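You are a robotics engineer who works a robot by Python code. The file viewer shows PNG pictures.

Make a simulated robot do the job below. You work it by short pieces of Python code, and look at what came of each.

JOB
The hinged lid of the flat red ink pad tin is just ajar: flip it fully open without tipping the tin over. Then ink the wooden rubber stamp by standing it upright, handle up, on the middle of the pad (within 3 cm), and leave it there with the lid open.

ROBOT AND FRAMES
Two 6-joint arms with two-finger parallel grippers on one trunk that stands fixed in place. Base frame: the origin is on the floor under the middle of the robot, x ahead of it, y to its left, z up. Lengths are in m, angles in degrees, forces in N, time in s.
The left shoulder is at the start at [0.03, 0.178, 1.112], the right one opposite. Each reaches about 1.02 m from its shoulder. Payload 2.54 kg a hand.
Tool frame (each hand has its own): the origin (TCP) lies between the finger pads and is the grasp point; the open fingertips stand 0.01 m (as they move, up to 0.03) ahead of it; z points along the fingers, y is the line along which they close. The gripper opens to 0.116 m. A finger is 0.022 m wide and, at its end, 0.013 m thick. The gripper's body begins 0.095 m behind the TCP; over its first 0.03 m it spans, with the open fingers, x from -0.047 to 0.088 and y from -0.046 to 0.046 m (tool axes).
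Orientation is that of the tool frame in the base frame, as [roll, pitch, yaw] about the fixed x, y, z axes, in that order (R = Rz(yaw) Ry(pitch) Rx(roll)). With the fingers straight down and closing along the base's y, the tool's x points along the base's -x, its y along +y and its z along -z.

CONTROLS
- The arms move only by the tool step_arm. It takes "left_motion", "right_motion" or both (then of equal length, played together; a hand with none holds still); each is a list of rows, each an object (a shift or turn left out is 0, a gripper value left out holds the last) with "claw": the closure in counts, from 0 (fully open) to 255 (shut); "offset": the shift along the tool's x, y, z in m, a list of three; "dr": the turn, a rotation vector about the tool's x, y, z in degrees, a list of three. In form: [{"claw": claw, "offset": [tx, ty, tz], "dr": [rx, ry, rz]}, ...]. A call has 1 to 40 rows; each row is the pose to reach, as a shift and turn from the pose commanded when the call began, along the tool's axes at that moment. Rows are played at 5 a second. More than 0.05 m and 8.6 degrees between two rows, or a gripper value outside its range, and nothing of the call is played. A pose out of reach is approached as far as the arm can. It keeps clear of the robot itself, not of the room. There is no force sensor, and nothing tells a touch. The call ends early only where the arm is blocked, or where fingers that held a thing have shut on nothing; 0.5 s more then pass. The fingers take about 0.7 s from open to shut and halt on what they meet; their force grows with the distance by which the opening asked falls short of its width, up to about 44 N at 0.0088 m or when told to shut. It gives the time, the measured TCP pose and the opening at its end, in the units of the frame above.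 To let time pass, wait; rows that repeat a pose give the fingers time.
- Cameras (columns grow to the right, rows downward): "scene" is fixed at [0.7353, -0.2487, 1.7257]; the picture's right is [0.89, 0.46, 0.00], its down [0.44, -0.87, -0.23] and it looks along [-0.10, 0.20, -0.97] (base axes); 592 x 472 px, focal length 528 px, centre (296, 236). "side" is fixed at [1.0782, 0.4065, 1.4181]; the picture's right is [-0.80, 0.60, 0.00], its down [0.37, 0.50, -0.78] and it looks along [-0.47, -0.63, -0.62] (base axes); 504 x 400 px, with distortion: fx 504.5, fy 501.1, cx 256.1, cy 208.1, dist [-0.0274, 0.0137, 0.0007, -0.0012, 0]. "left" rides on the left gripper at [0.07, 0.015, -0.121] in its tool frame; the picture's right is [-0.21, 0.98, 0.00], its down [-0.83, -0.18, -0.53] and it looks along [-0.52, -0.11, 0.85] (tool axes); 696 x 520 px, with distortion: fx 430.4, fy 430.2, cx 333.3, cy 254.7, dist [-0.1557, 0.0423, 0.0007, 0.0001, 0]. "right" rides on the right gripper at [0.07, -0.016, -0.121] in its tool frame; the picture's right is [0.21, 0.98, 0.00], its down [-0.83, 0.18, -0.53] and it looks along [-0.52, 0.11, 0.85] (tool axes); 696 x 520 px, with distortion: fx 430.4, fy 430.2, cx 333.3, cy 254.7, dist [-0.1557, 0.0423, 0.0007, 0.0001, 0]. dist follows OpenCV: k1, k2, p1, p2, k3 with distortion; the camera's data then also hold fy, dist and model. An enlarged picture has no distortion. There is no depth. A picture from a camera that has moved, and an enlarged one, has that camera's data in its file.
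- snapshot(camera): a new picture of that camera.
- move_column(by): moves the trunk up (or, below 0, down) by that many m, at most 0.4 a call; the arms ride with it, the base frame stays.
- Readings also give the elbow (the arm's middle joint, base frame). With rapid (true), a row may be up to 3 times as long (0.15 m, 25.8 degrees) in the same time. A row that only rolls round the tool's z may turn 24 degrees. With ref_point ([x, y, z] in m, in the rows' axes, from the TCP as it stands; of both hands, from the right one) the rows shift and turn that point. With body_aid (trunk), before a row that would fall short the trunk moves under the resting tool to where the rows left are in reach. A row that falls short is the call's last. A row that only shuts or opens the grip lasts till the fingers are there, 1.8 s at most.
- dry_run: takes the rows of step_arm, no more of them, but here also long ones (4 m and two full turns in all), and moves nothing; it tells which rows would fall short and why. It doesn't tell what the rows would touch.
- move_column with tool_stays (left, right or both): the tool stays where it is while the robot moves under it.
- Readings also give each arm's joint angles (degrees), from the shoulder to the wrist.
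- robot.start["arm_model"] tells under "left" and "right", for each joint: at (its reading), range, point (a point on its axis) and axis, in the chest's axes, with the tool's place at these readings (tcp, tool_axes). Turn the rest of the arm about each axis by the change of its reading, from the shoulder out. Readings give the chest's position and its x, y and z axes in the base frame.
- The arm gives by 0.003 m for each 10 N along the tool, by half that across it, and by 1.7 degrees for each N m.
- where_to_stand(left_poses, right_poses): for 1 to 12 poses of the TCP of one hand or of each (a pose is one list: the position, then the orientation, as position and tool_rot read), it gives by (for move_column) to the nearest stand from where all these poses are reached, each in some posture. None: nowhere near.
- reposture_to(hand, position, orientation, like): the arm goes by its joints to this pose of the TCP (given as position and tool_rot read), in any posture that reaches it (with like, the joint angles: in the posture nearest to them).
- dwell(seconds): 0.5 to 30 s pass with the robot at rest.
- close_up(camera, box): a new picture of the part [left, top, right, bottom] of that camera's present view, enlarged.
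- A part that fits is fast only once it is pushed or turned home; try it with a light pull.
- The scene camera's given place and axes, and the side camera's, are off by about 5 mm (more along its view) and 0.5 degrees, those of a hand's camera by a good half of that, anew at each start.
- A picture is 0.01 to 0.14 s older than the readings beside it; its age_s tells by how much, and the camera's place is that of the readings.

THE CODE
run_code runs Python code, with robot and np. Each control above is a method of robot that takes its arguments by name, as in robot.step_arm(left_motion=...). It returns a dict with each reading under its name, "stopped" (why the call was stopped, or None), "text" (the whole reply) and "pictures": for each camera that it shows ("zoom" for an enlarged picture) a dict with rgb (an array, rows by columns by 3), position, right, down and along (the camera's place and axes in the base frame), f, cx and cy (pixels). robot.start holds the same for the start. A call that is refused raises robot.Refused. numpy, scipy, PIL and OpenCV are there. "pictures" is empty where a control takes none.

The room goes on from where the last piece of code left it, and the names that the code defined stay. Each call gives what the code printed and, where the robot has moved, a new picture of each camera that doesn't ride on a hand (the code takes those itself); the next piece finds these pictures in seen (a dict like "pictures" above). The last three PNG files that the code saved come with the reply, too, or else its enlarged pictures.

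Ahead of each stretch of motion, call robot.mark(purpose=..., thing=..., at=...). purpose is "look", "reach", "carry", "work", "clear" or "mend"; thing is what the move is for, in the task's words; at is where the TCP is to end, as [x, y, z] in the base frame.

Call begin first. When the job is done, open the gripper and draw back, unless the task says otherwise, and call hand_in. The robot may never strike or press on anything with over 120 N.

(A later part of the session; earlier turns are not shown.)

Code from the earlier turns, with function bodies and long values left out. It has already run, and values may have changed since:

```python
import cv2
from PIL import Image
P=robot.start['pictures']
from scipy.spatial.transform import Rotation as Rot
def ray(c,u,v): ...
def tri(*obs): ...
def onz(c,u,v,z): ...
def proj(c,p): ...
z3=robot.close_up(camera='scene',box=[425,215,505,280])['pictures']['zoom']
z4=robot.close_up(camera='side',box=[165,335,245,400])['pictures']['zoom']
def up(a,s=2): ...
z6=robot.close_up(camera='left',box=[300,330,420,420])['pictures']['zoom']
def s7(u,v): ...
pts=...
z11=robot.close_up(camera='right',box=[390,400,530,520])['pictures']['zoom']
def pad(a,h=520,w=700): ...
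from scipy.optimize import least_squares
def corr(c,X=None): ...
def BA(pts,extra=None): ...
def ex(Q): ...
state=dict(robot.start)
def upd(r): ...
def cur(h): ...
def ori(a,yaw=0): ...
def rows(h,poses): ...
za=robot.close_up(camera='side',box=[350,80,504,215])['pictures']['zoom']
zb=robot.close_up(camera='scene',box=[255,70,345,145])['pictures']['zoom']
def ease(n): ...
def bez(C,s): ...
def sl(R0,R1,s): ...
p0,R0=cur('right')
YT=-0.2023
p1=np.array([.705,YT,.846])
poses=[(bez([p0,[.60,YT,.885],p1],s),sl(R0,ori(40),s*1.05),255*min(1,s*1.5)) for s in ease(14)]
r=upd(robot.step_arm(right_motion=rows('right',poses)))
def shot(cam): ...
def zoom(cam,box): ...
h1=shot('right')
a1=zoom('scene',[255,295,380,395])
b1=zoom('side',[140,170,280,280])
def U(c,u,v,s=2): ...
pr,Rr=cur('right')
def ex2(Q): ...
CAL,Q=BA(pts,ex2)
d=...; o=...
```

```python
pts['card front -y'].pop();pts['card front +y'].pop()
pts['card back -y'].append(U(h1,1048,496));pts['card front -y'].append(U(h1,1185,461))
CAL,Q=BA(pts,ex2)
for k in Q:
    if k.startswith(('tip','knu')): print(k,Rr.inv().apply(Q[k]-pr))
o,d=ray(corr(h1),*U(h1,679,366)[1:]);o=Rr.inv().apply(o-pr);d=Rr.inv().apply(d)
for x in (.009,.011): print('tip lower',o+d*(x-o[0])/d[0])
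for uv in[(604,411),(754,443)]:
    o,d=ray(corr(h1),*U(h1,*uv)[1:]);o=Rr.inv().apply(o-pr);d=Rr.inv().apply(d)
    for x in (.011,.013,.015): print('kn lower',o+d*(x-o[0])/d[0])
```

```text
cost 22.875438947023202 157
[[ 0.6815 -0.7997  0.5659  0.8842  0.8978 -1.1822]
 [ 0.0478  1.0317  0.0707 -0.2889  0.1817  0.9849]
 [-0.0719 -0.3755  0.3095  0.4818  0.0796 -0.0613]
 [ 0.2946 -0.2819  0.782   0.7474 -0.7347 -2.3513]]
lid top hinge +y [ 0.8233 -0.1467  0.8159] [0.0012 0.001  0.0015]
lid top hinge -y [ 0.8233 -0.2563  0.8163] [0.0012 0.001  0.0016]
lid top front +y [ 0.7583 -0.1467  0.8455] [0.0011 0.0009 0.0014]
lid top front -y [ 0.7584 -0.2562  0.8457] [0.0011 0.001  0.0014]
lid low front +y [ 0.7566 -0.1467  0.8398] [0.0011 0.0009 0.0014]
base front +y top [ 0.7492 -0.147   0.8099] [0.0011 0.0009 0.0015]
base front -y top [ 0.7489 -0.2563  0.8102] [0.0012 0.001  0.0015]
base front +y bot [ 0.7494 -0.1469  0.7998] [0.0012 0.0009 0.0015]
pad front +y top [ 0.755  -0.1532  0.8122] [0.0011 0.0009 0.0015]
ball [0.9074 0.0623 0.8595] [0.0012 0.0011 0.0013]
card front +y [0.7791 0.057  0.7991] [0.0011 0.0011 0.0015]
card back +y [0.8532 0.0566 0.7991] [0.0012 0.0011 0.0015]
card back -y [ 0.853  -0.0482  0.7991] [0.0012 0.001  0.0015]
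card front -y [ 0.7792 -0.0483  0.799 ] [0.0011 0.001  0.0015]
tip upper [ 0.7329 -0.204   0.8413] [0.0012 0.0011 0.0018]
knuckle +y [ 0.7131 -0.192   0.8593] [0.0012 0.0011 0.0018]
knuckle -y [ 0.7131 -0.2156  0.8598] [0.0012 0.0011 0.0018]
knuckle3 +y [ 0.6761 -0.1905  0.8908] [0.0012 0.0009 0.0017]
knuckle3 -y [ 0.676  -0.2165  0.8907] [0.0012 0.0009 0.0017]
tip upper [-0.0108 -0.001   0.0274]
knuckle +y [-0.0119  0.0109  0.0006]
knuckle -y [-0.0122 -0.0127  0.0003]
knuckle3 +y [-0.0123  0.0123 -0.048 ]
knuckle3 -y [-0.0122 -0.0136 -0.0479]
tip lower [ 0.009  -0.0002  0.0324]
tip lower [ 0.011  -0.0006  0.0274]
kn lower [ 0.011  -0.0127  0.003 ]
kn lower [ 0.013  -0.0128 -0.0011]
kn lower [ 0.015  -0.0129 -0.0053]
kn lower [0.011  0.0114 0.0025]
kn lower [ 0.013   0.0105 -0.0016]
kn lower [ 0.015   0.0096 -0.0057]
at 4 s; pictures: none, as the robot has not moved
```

```python
H=np.array([.821,.8105]);YT=-0.2022
TIPU=np.array([-.011,0,.0275])
def fromC(x,z,a):
    R=ori(a);return (np.array([x,YT,z])-R.apply(TIPU),R)
def arc(phi,a,r=.061):
    f=np.radians(phi);return fromC(H[0]-r*np.cos(f),H[1]+r*np.sin(f),a)
poses=[fromC(.7365,.8395,40),fromC(.743,.8365,40),fromC(.751,.8345,40),fromC(.758,.834,40),fromC(.764,.8355,40)]+[arc(f,40) for f in (29,34,39,44,48,51)]
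rw=rows('right',poses)
print(robot.dry_run(right_motion=rw)['text'])
robot.mark(purpose='work',thing='hinged lid of the red ink pad tin',at=list(map(float,poses[-1][0])))
r=upd(robot.step_arm(right_motion=rw));print(r['text'],poses[-1][0])
def look3():
    global h2,a2,b2
    h2=shot('right');a2=zoom('scene',[280,300,405,400]);b2=zoom('side',[115,175,255,285])
    Image.fromarray(h2['rgb']).save('h.png');Image.fromarray(up(a2['rgb'])).save('a.png');Image.fromarray(up(b2['rgb'])).save('b.png')
look3()
```

```text
every row is in reach
clock: 6.7
left_position: [0.5981, 0.0999, 1.0523]
left_tool_rot: [-179.9, -0.1, 179.9]
left_grip_width: 0.1161
left_joint angles: [-7.9, 28.2, 0.0, 112.2, 0.0, 89.9, 7.9]
left_elbow: [0.1977, 0.1518, 1.4244]
right_position: [0.7538, -0.2015, 0.8668]
right_tool_rot: [-179.9, 50.1, 180.0]
right_grip_width: 0.0
right_joint angles: [2.5, 54.3, 0.0, 153.3, 2.7, 39.8, -3.6]
right_elbow: [0.3187, -0.1891, 1.3181]
right joints allow a turn about the tool's z of: [170.0, -170.0]
trunk travel left (down, up): [-0.16, 0.38]
chest position: [0.0035, 0.0001, 1.1107]
chest axes: [[1.0, 0.0, -0.0036], [0.0, 1.0, 0.0003], [0.0036, -0.0003, 1.0]] [ 0.7545 -0.2022  0.8672]
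at 7 s; pictures: scene, side, h.png, a.png, b.png
```

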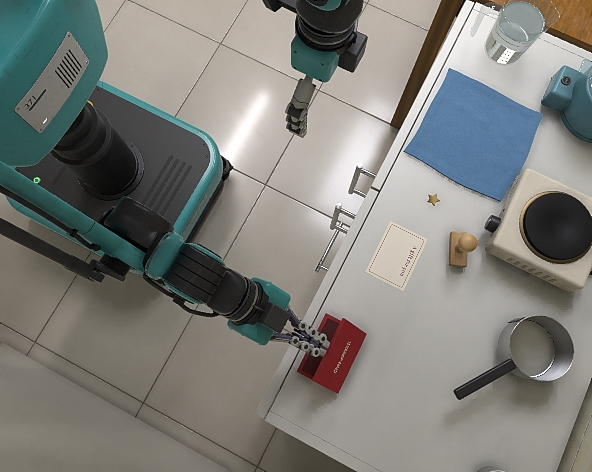

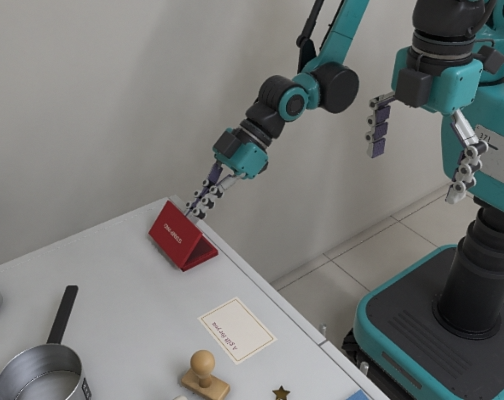

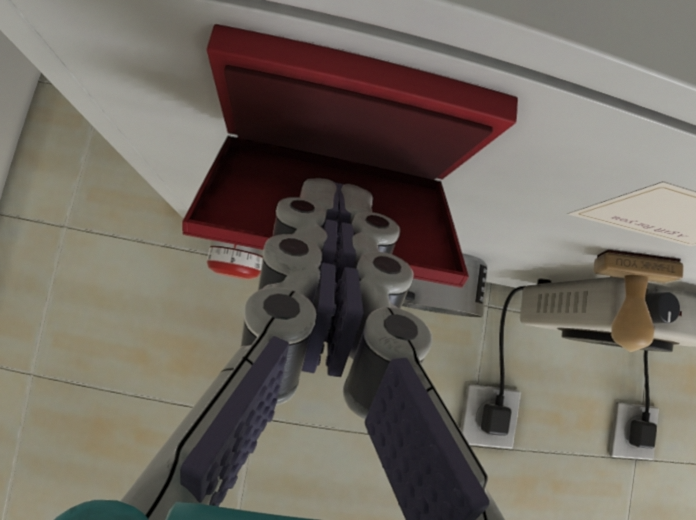

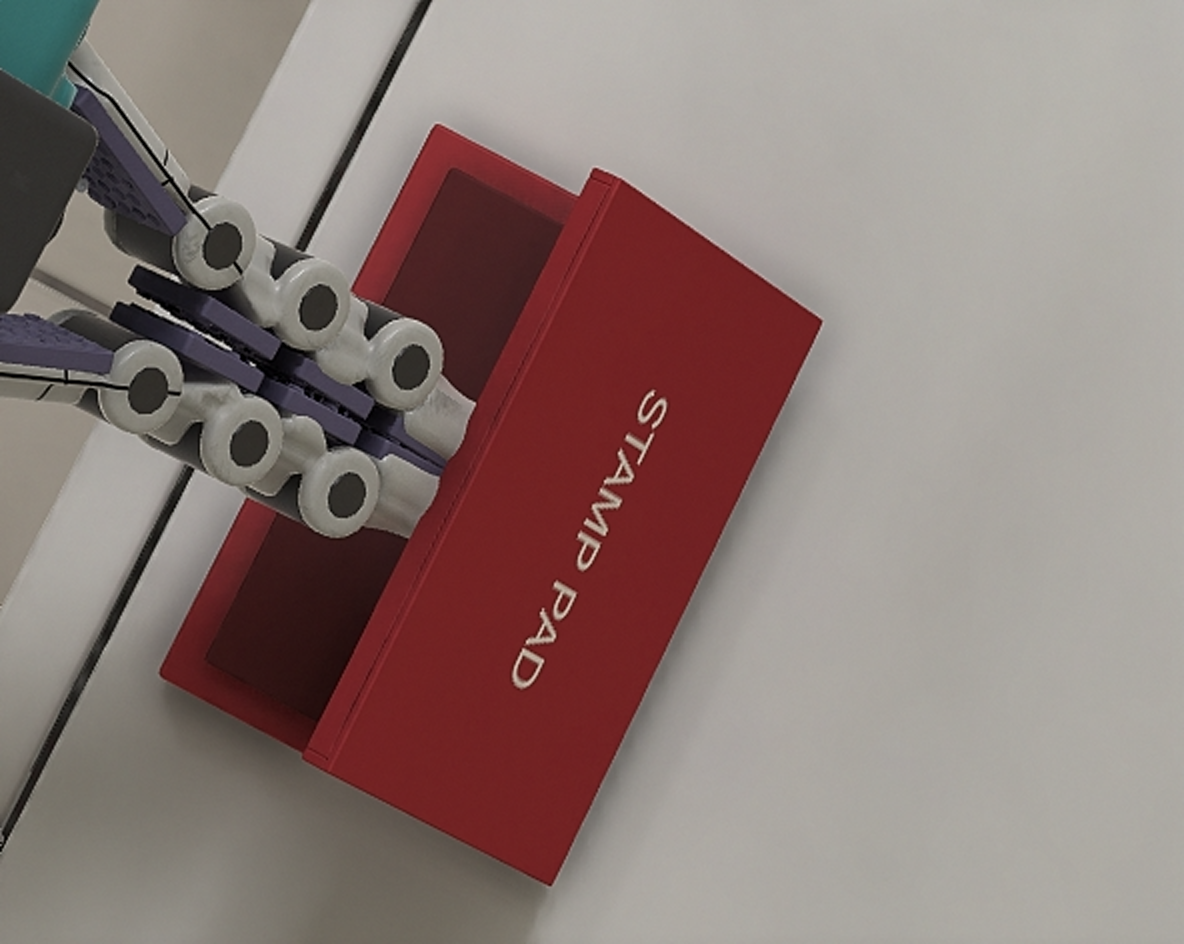

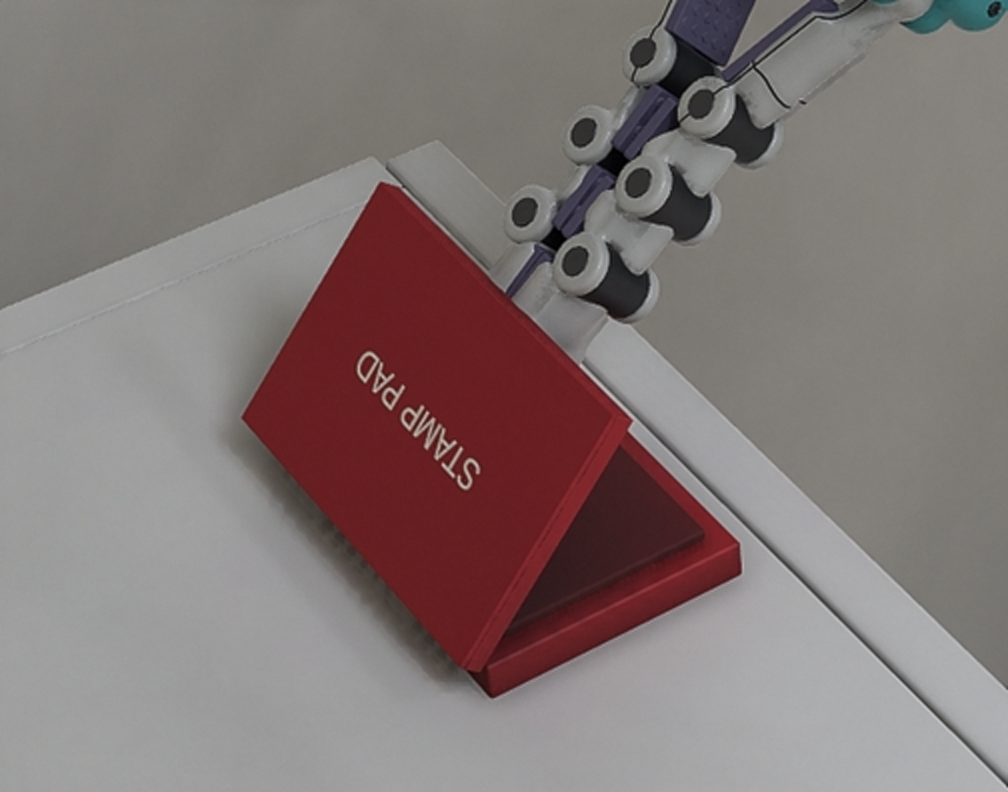

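```python
def T(*obs): return tri(*[(corr(c),u,v) for c,u,v in obs])
e=T(U(a2,594,169),U(b2,632,421));print('lid low front',e,np.degrees(np.arctan2(e[0][2]-H[1],H[0]-e[0][0])),np.hypot(e[0][2]-H[1],H[0]-e[0][0]))
print('lid top front',T(U(a2,617,177),U(b2,613,417)))
print('lid top hinge',T(U(a2,823,321),U(b2,466,668)))
print('base front',T(U(a2,436,124),U(b2,740,543)))
poses=[arc(f,40+(f-51)*0.16) for f in (54,59,65,72,79,86,92,97,101,103)]
rw=rows('right',poses)
print(robot.dry_run(right_motion=rw)['text'])
robot.mark(purpose='work',thing='hinged lid of the red ink pad tin',at=list(map(float,poses[-1][0])))
r=upd(robot.step_arm(right_motion=rw));print(r['right_position'],r['right_tool_rot'],r['stopped'],poses[-1][0])
look3()
```

```text
lid low front (array([ 0.7758, -0.147 ,  0.8633]), [0.0, 0.0]) 49.46257359304938 0.0695020171465059
lid top front (array([ 0.7801, -0.147 ,  0.8669]), [0.0005, 0.0005])
lid top hinge (array([ 0.8264, -0.1465,  0.8136]), [0.0004, 0.0004])
base front (array([ 0.7492, -0.1469,  0.8095]), [0.0001, 0.0001])
every row is in reach
[0.8092, -0.2035, 0.8812] [179.8, 41.6, 179.7] None [ 0.8082 -0.2022  0.8832]
at 9 s; pictures: scene, side, h.png, a.png, b.png
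```

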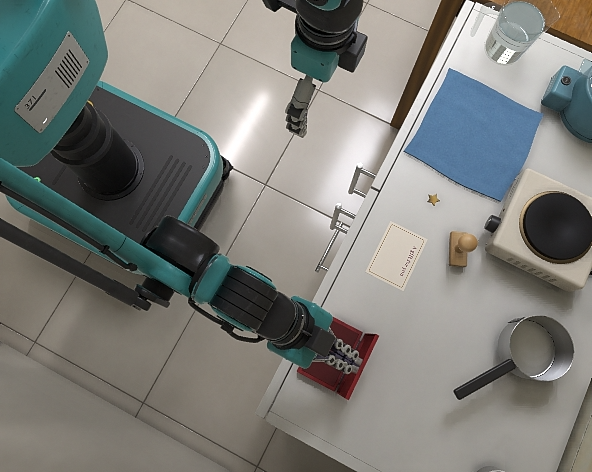

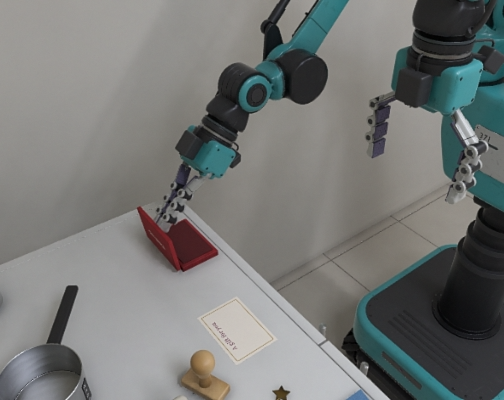

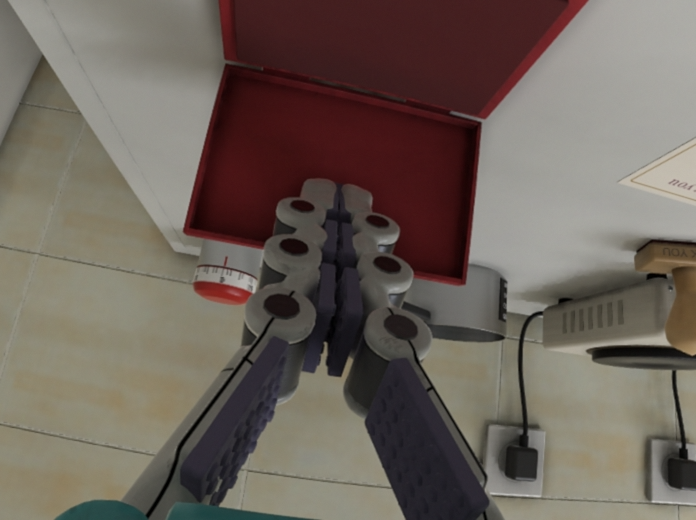

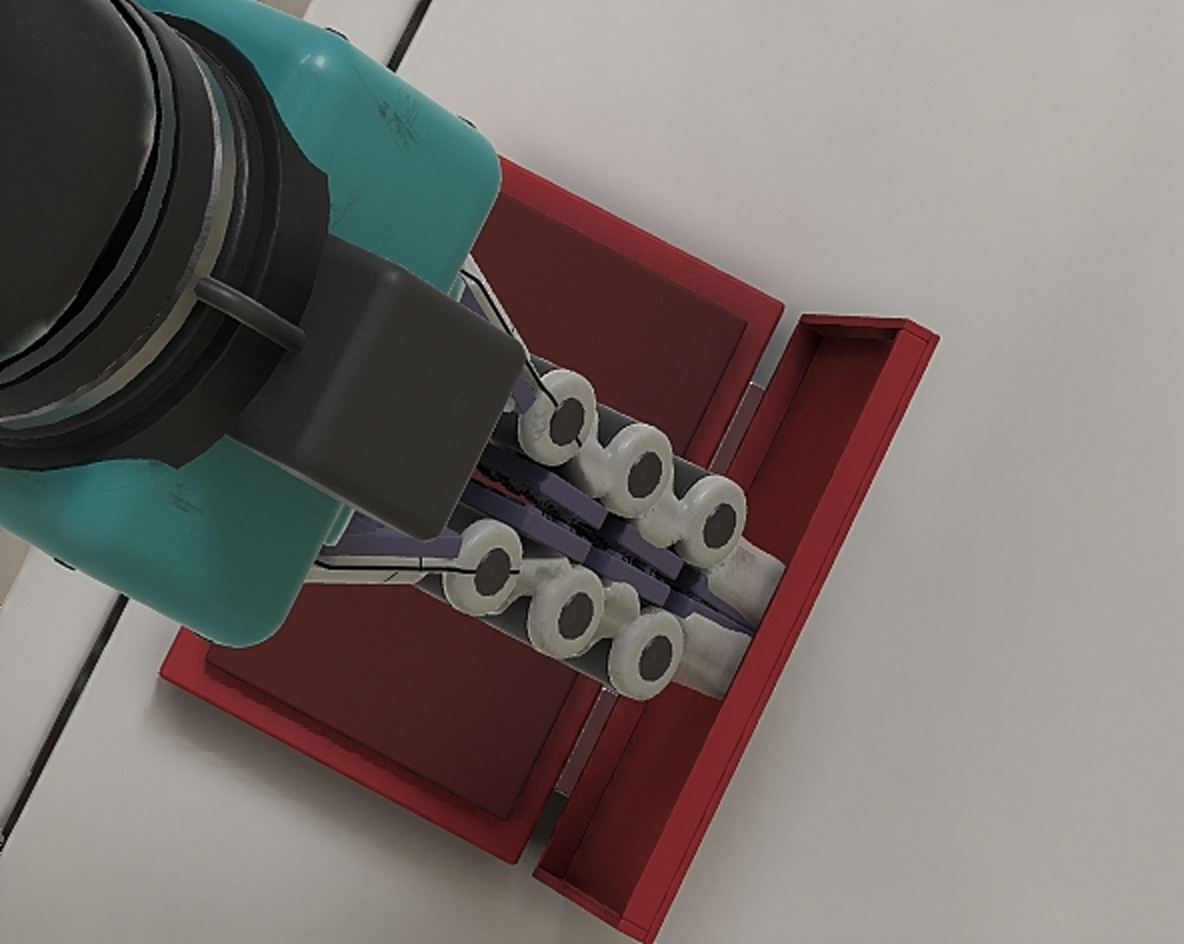

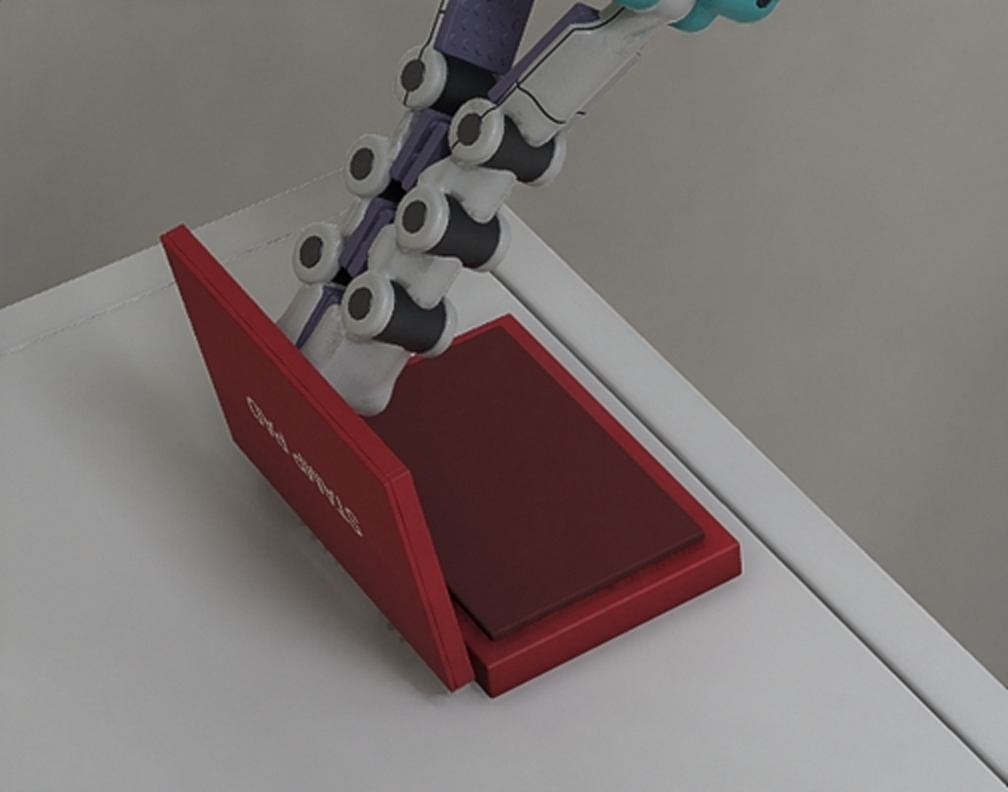

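```python
e=T(U(a2,906,319),U(b2,410,471),(h2,466,279));print('lid low front',e)
print('lid top front',T(U(a2,940,337),U(b2,385,484)))
print('lid low hinge',T(U(a2,802,315),U(b2,474,679),(h2,482,122)))
print('base rear',T(U(a2,785,304),U(b2,489,666),(h2,484,118)))
print('pad rear +y',T(U(a2,746,322),U(b2,493,635)))
# circle through the three lid edge positions
E=np.array([[.7566,.8398],[.7758,.8633],[e[0][0],e[0][2]]])
s=least_squares(lambda x:np.hypot(*(E-x[:2]).T)-x[2],[.82,.81,.07]);print(s.x)
bref=b2
def basemove(b):
    g=lambda z:cv2.GaussianBlur((z['rgb'][...,0].astype(np.float32)-z['rgb'][...,1])/(z['rgb'].astype(np.float32).sum(2)+1),(0,0),1)
    t=g(bref)[255:310,320:385];m=cv2.matchTemplate(g(b)[225:340,290:415],t,cv2.TM_CCOEFF_NORMED)
    j,i=np.unravel_index(m.argmax(),m.shape);return i-30,j-30,m.max()
poses=[arc(f,40+(f-51)*0.16,.062) for f in (106,110,113.5,116)]
robot.mark(purpose='work',thing='hinged lid of the red ink pad tin',at=list(map(float,poses[-1][0])))
r=upd(robot.step_arm(right_motion=rows('right',poses)));print(r['right_position'],r['right_tool_rot'],r['stopped'],poses[-1][0])
look3();print(basemove(b2))
```

```text
lid low front (array([ 0.832 , -0.1466,  0.8774]), [0.0006, 0.0012, 0.0016])
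lid top front (array([ 0.8388, -0.1471,  0.8782]), [0.0, 0.0])
lid low hinge (array([ 0.8235, -0.1464,  0.8082]), [0.0005, 0.0008, 0.0012])
base rear (array([ 0.8194, -0.1468,  0.8093]), [0.0003, 0.0007, 0.0008])
pad rear +y (array([ 0.8147, -0.1532,  0.8122]), [0.0001, 0.0001])
[0.8196 0.8079 0.0706]
[0.8214, -0.2011, 0.8789] [179.9, 39.8, -179.7] None [ 0.8222 -0.2022  0.8804]
(np.int64(0), np.int64(0), np.float32(0.9997962))
at 10 s; pictures: scene, side, h.png, a.png, b.png
```

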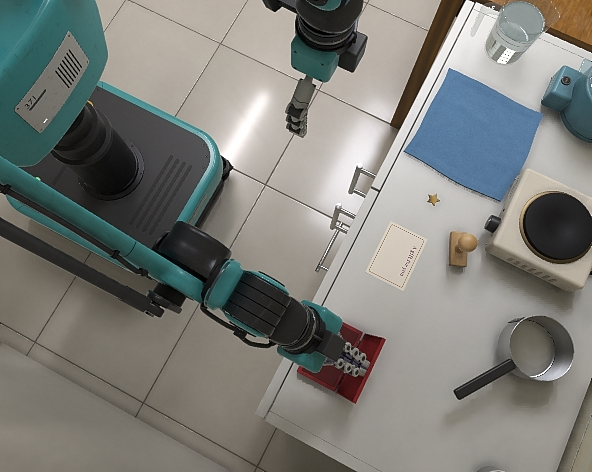

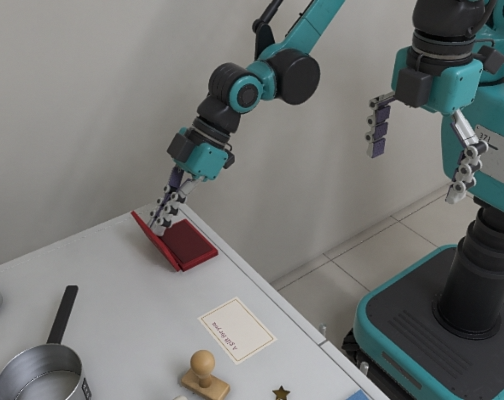

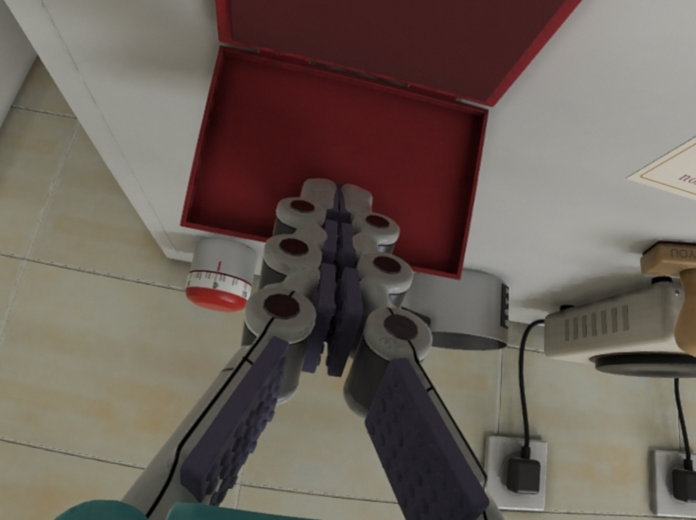

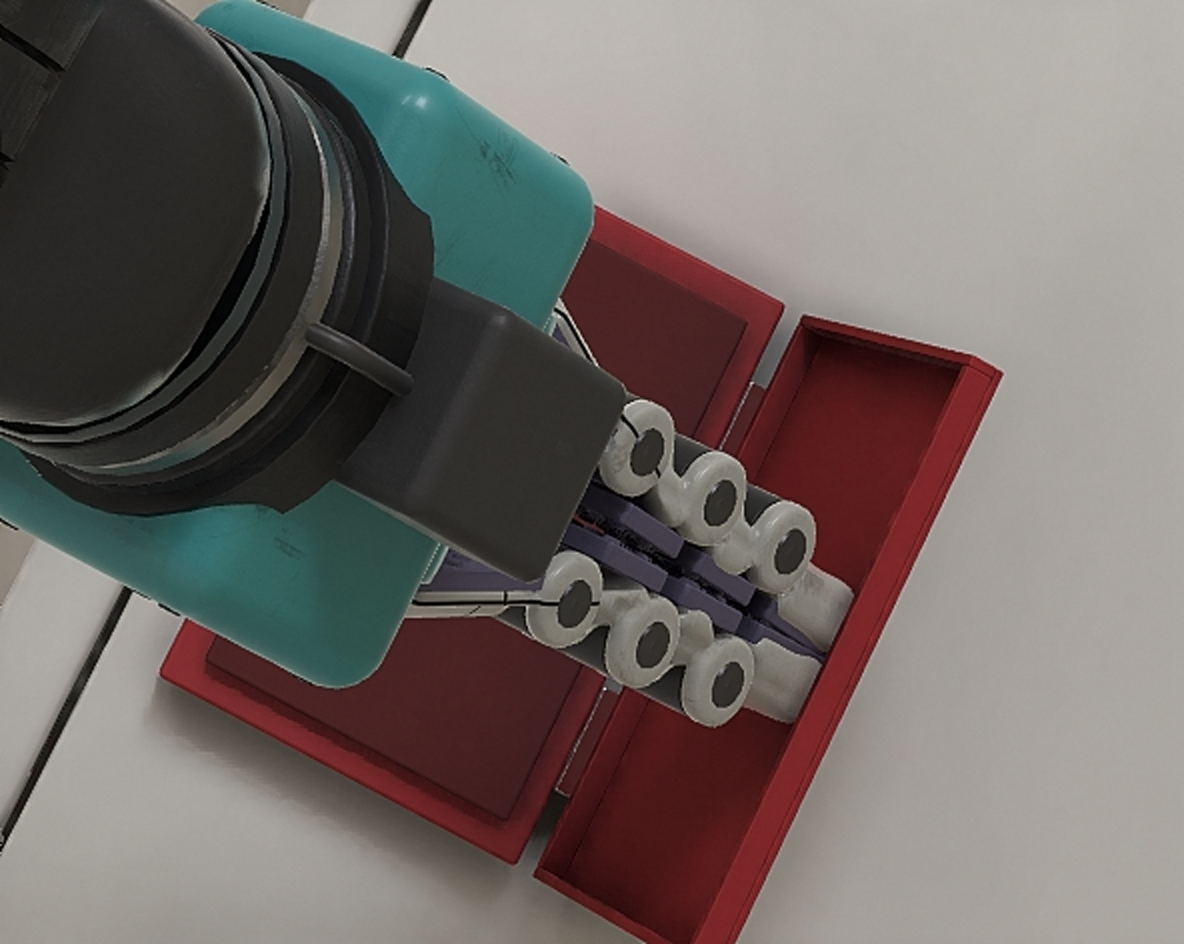

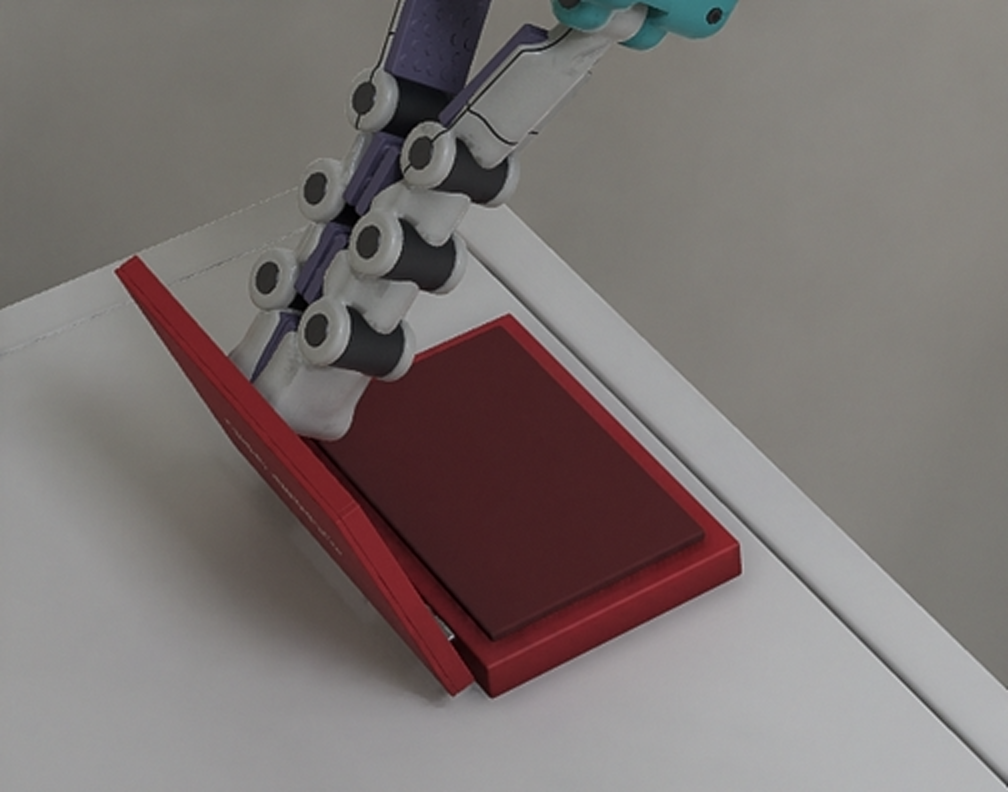

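```python
def ony(c,u,v,y=-.1467):
    o,d=ray(corr(c),u,v);return (o+d*(y-o[1])/d[1])[[0,2]]
Ft=[np.array([.7583,.8455]),np.array([.7801,.8669]),ony(*U(bref,385,484)),ony(*U(b2,335,524))]
Ht=[np.array([.8233,.8159]),np.array([.8264,.8136]),ony(*U(bref,452,691)),ony(*U(b2,457,696))]
th=[np.arctan2((f-h)[1],-(f-h)[0]) for f,h in zip(Ft,Ht)];print(np.degrees(th),Ft,Ht)
un=lambda t:(np.array([-np.cos(t),np.sin(t)]),np.array([np.sin(t),np.cos(t)]))
s=least_squares(lambda x:np.concatenate([x[:2]+x[2]*un(t)[0]+x[3]*un(t)[1]-h for t,h in zip(th,Ht)]),[.82,.81,0,.007]);print(s.x,s.fun)
H2=s.x[:2]
p,R=cur('right');c=(p+R.apply(TIPU))[[0,2]]-H2;u_,n_=un(th[-1]);cu,cn=c@u_,c@n_;print('tip in lid frame',cu,cn)
def lidpose(t,a,uu=None):
    u_,n_=un(np.radians(t));R=ori(a)
    low=R.apply([.022,0,0])[[0,2]]@n_
    c=H2+(cu if uu is None else uu)*u_+(cn-max(0,low))*n_
    return fromC(c[0],c[1],a)
aof=lambda t:50.3+(t-110)*0.17
print(robot.dry_run(right_motion=rows('right',[lidpose(t,aof(t)) for t in range(115,185,5)]))['text'])
tnow=np.degrees(th[-1])
def push(t1,n=4):
    global tnow
    poses=[lidpose(t,aof(t)) for t in tnow+(t1-tnow)*np.arange(1,n+1)/n]
    robot.mark(purpose='work',thing='hinged lid of the red ink pad tin',at=list(map(float,poses[-1][0])))
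    r=upd(robot.step_arm(right_motion=rows('right',poses)));print(t1,r['right_position'],r['right_tool_rot'],r['stopped'],poses[-1][0]);tnow=t1
def look3():
    global h2,a2,b2
    h2=shot('right');a2=zoom('scene',[285,305,435,425]);b2=zoom('side',[115,175,255,285])
    Image.fromarray(h2['rgb']).save('h.png');Image.fromarray(up(a2['rgb'])).save('a.png');Image.fromarray(up(b2['rgb'])).save('b.png')
push(124)
look3();print(basemove(b2))
```

```text
[ 24.4838  49.0202  97.1627 108.6721] [array([0.7583, 0.8455]), array([0.7801, 0.8669]), array([0.839 , 0.8786]), array([0.852 , 0.8739])] [array([0.8233, 0.8159]), array([0.8264, 0.8136]), array([0.8301, 0.8082]), array([0.8291, 0.8059])]
[0.8211 0.8075 0.0014 0.0084] [ 0.     -0.0002  0.0001  0.0004 -0.0005 -0.0004  0.0004  0.0002]
tip in lid frame 0.06276101404174618 0.0066149622395532395
every row is in reach
124 [0.8354, -0.2029, 0.8737] [-179.9, 37.4, 179.9] None [ 0.8363 -0.2022  0.871 ]
(np.int64(0), np.int64(0), np.float32(0.9997425))
at 12 s; pictures: scene, side, h.png, a.png, b.png
```

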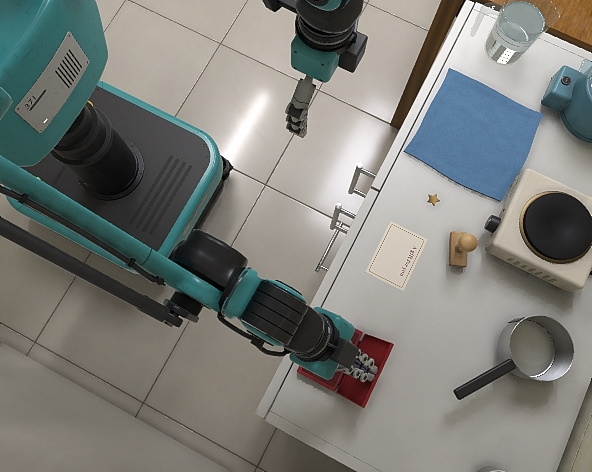

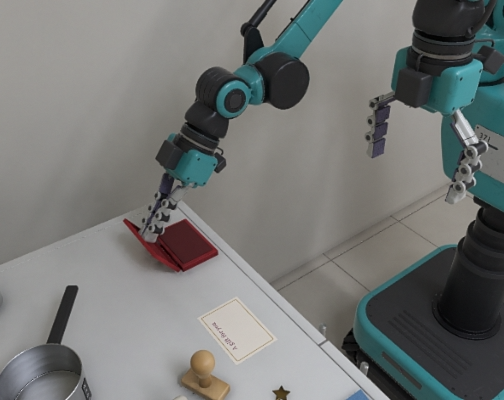

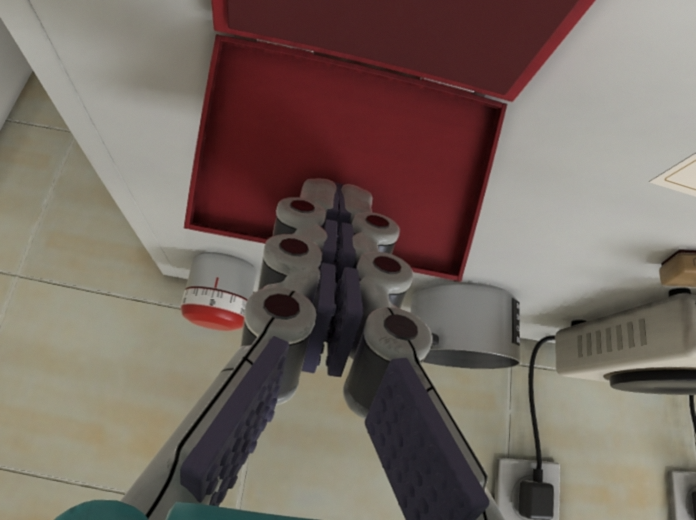

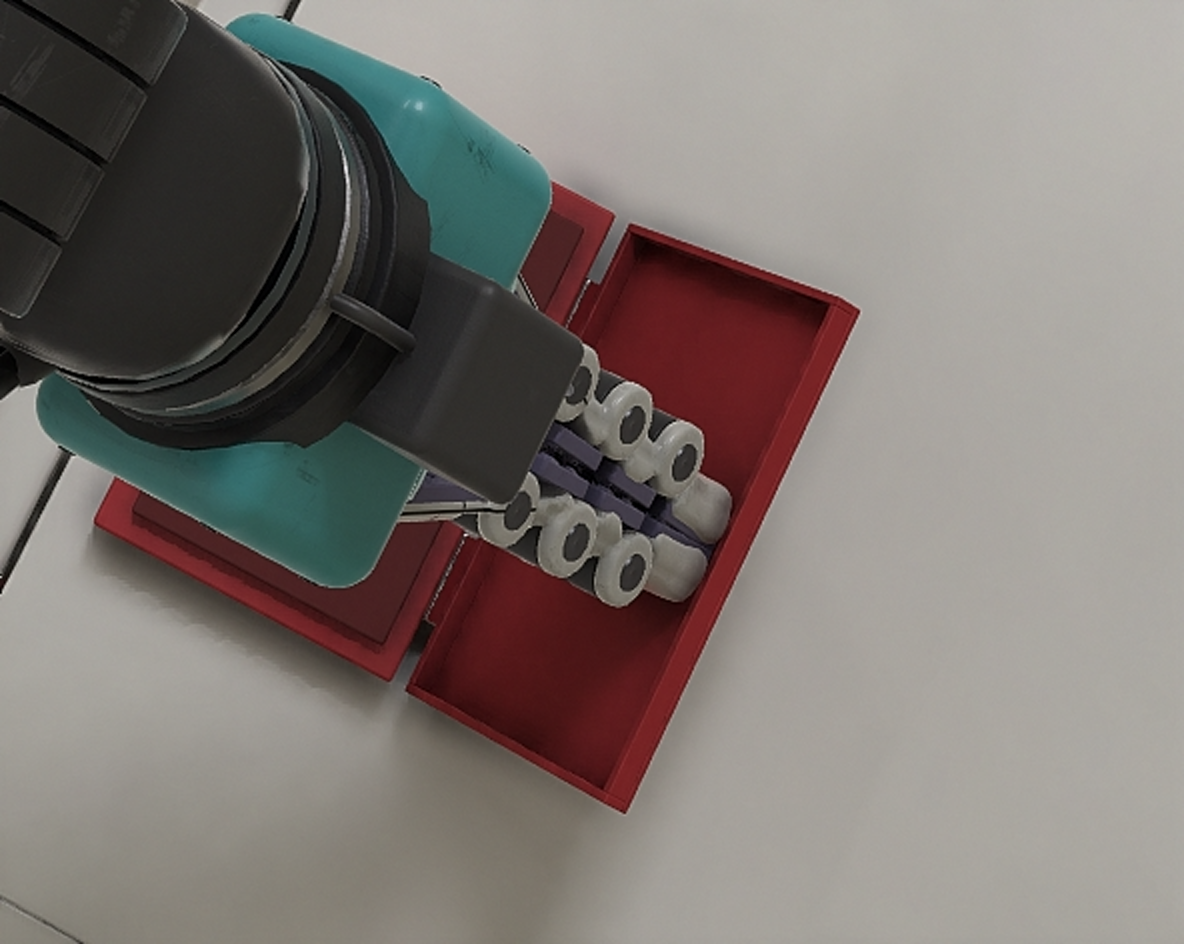

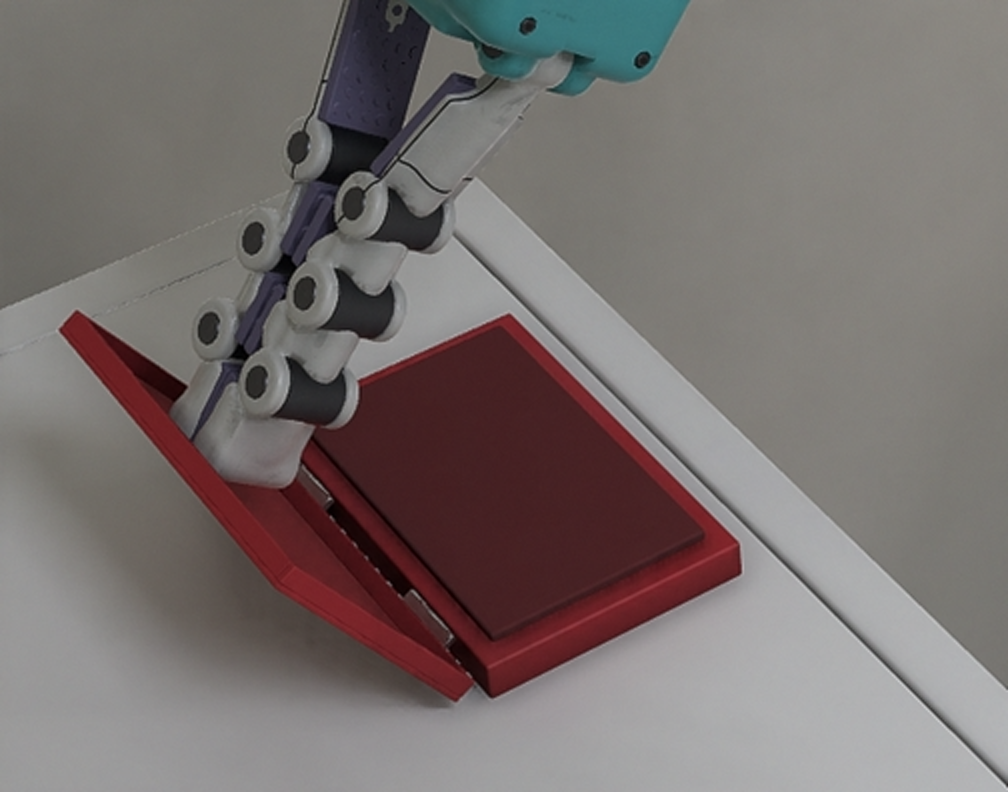

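```python
push(143,4)
m=basemove(zoom('side',[115,175,255,285]));print(m)
if abs(m[0])<2 and abs(m[1])<2 and m[2]>.98:
    push(164,4)
look3();print(basemove(b2))
```

```text
143 [0.8514, -0.2022, 0.8568] [-179.8, 33.8, 180.0] None [ 0.8507 -0.2022  0.8566]
(np.int64(0), np.int64(0), np.float32(0.9997563))
164 [0.8598, -0.1996, 0.8409] [179.7, 30.8, -179.9] None [ 0.8583 -0.2022  0.8418]
(np.int64(0), np.int64(0), np.float32(0.999738))
at 14 s; pictures: scene, side, h.png, a.png, b.png
```

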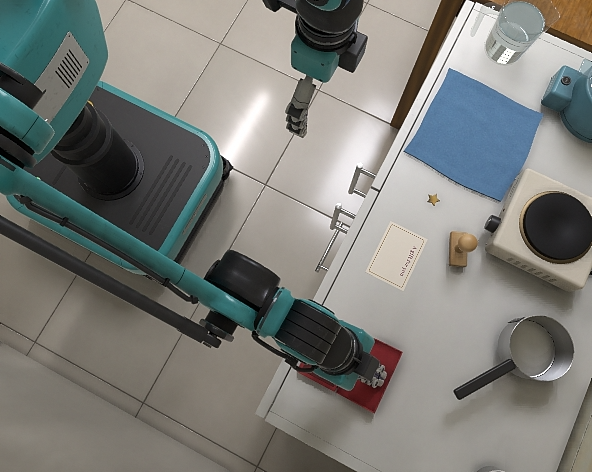

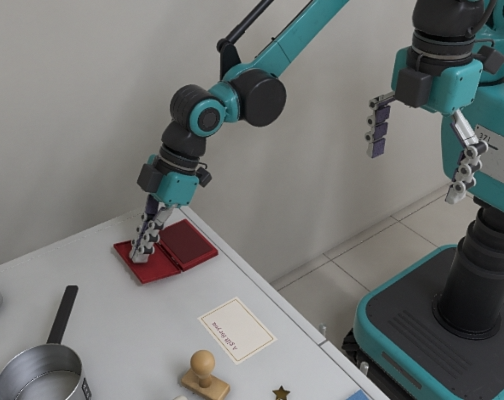

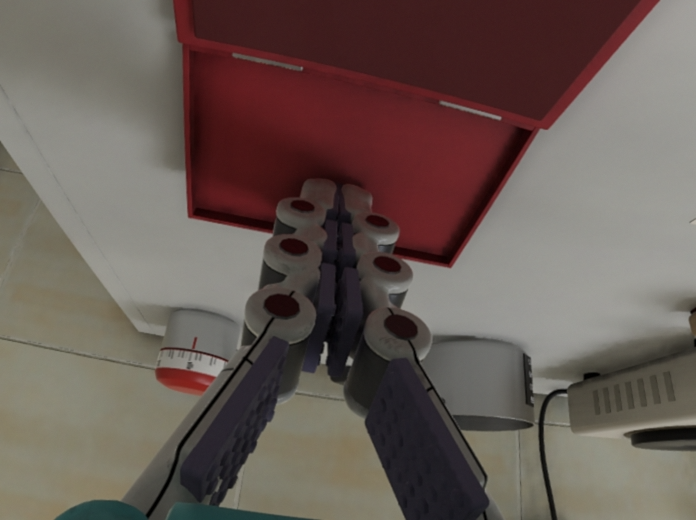

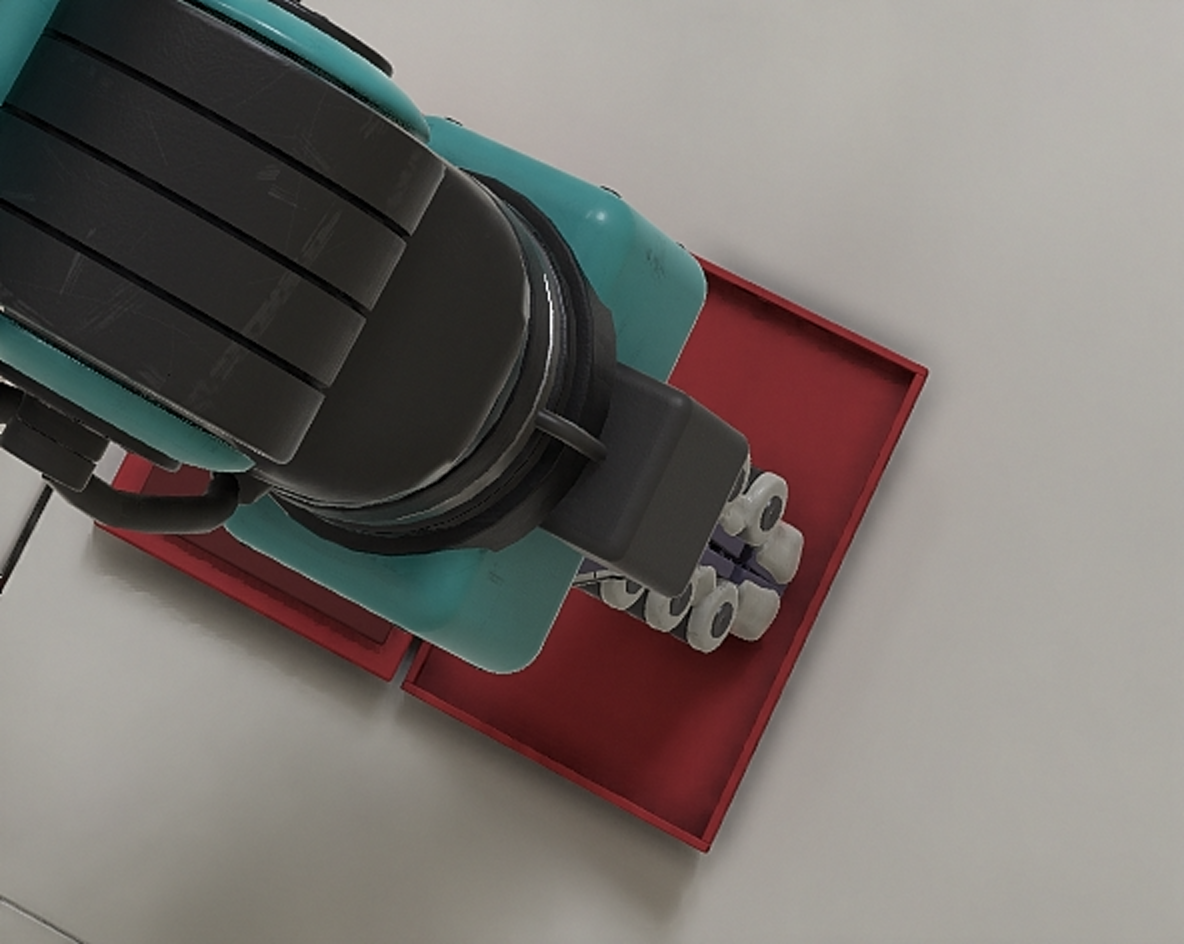

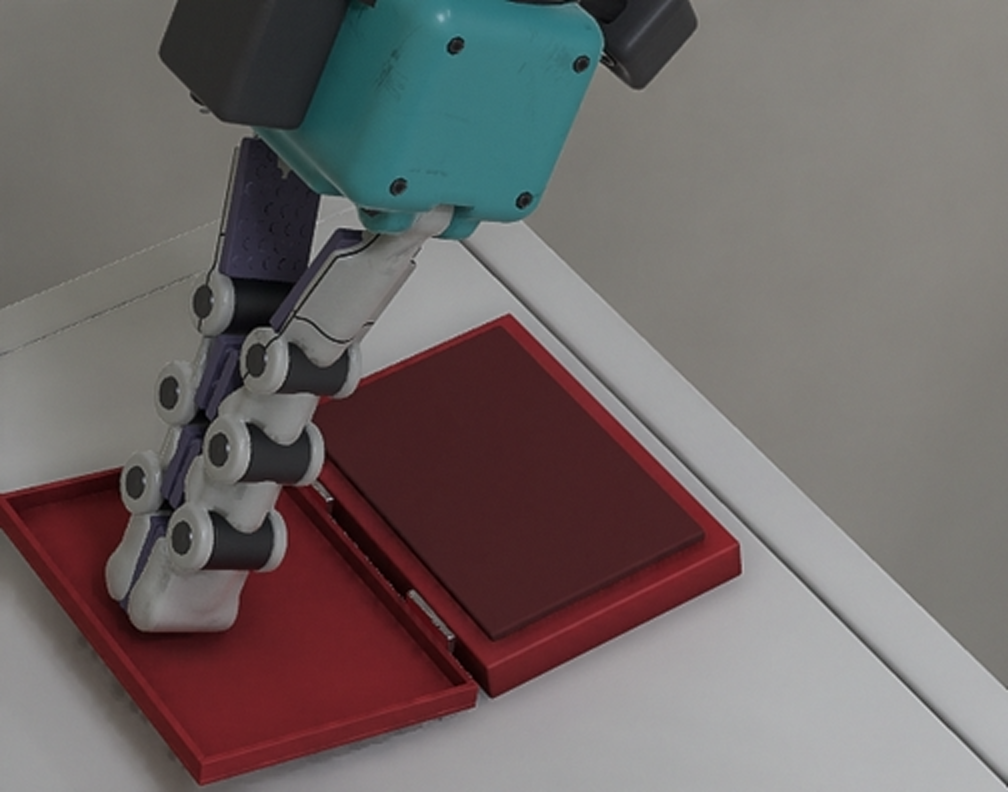

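```python
f,h=ony(*U(b2,199,786)),ony(*U(b2,476,706));t=np.degrees(np.arctan2((f-h)[1],-(f-h)[0]));print(f,h,t)
p,R=cur('right');low=p+R.apply([.011,0,.0275]);print('low corner',low)
dz=(low[0]-H2[0])*np.tan(np.radians(180-t));print(dz)
dz=min(dz,0.0105)
poses=[(p+np.array([0,0,-dz*s]),R) for s in (.35,.7,.9,1)]
robot.mark(purpose='work',thing='hinged lid of the red ink pad tin',at=list(map(float,poses[-1][0])))
r=upd(robot.step_arm(right_motion=rows('right',poses)));print(r['right_position'],r['right_tool_rot'],r['stopped'],poses[-1][0])
print(basemove(zoom('side',[115,175,255,285])))
b3=zoom('side',[100,200,230,302]);Image.fromarray(up(b3['rgb'])).save('b.png')
```

```text
[0.8941 0.8174] [0.8246 0.7998] 165.7578612820375
low corner [ 0.8644 -0.1994  0.8116]
0.011000241203532952
[0.8603, -0.2015, 0.8309] [179.6, 30.8, -179.9] None [ 0.8598 -0.1996  0.8304]
(np.int64(0), np.int64(0), np.float32(0.99975276))
at 15 s; pictures: scene, side, b.png
```

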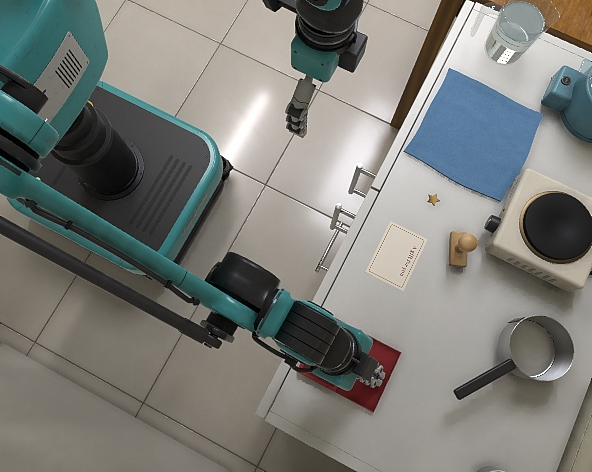

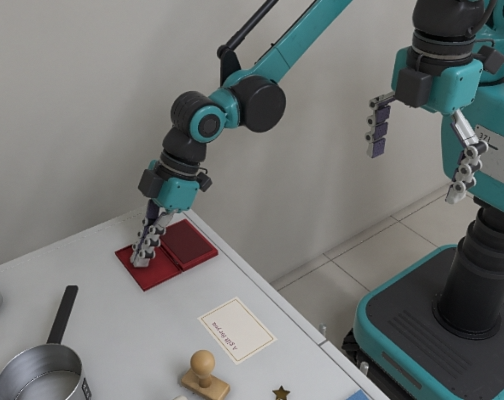

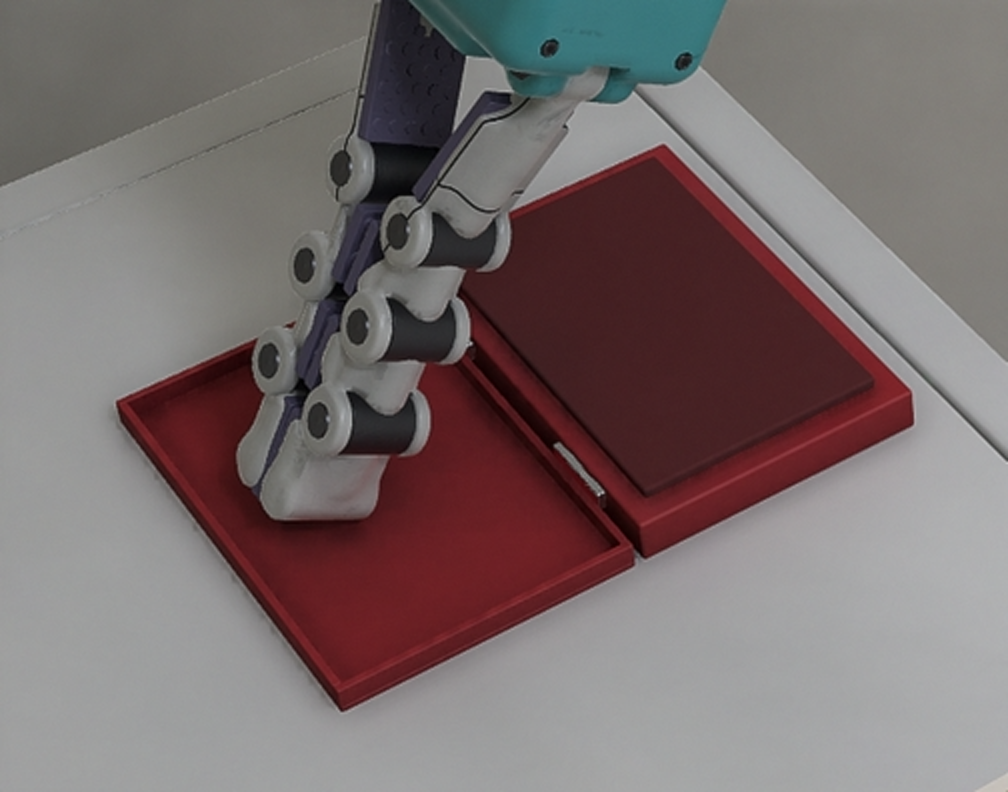

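```python
f,h=ony(*U(b3,343,712)),ony(*U(b3,635,566));print('lid angle',np.degrees(np.arctan2((f-h)[1],-(f-h)[0])))
print('wall',onz(corr(P['scene']),0,345,0),onz(corr(P['scene']),225,470,0))
p0,R0=cur('right');p1=np.array([.56,-.29,1.0])
poses=[(bez([p0,p0+[-.035,0,.13],p1],s),sl(R0,ori(65,-10),s),255*(1-np.clip((s-.25)/.6,0,1))) for s in ease(13)]
rw=rows('right',poses);print(robot.dry_run(right_motion=rw)['text'])
robot.mark(purpose='clear',thing='hinged lid of the red ink pad tin',at=list(map(float,p1)))
r=upd(robot.step_arm(right_motion=rw));print(r['text'])
print('knob face',T((z3,463,47),(z6,648,335),(z11,449,428)))
print('ball',T((z3,316,203),(z4,238,165),(z6,346,380)))
for uv in[(193,172),(413,66)]: print('rubber front bottom',onz(corr(z6),*uv,.7998))
for uv in[(198,118),(318,128),(313,378),(187,368)]: print('block top',onz(corr(z3),*uv,.8175))
print('ball dia',143/z3['f']*((Q['ball']-z3['position'])@z3['along']),149/z4['f']*((Q['ball']-z4['position'])@z4['along']),157/z6['f']*((Q['ball']-z6['position'])@z6['along']))
a3=zoom('scene',[280,300,430,420]);b3=zoom('side',[100,200,230,302])
Image.fromarray(up(a3['rgb'])).save('a.png');Image.fromarray(up(b3['rgb'])).save('b.png')
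```

```text
lid angle 179.87385761701717
wall [-0.1175 -0.6286  0.    ] [ 0.7006 -0.6238  0.    ]
every row is in reach
clock: 18.2
left_position: [0.5986, 0.0999, 1.0519]
left_tool_rot: [-179.9, -0.1, 179.9]
left_grip_width: 0.1161
left_joint angles: [-7.9, 28.5, 0.0, 112.2, 0.0, 90.0, 7.8]
left_elbow: [0.1986, 0.1533, 1.4194]
right_position: [0.5581, -0.2884, 0.9994]
right_tool_rot: [-179.8, 24.9, 169.9]
right_grip_width: 0.1157
right_joint angles: [12.2, 16.2, 0.0, 134.3, 0.8, 64.9, -2.3]
right_elbow: [0.1284, -0.2007, 1.4519]
right joints allow a turn about the tool's z of: [170.0, -170.0]
trunk travel left (down, up): [-0.16, 0.38]
chest position: [0.0032, -0.0004, 1.1107]
chest axes: [[1.0, 0.0, -0.003], [0.0, 1.0, 0.0005], [0.003, -0.0005, 1.0]]
knob face (array([0.9293, 0.1212, 0.8401]), [0.0013, 0.0019, 0.0015])
ball (array([0.9076, 0.0622, 0.8598]), [0.0002, 0.0003, 0.0003])
rubber front bottom [0.9051 0.0316 0.7998]
rubber front bottom [0.8842 0.0844 0.7998]
block top [0.8822 0.0836 0.8175]
block top [0.9093 0.0948 0.8175]
block top [0.9324 0.0372 0.8175]
block top [0.9046 0.0254 0.8175]
ball dia 0.033180029181753855 0.031640878004004065 0.03128736837323616
at 18 s; pictures: scene, side, a.png, b.png
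```

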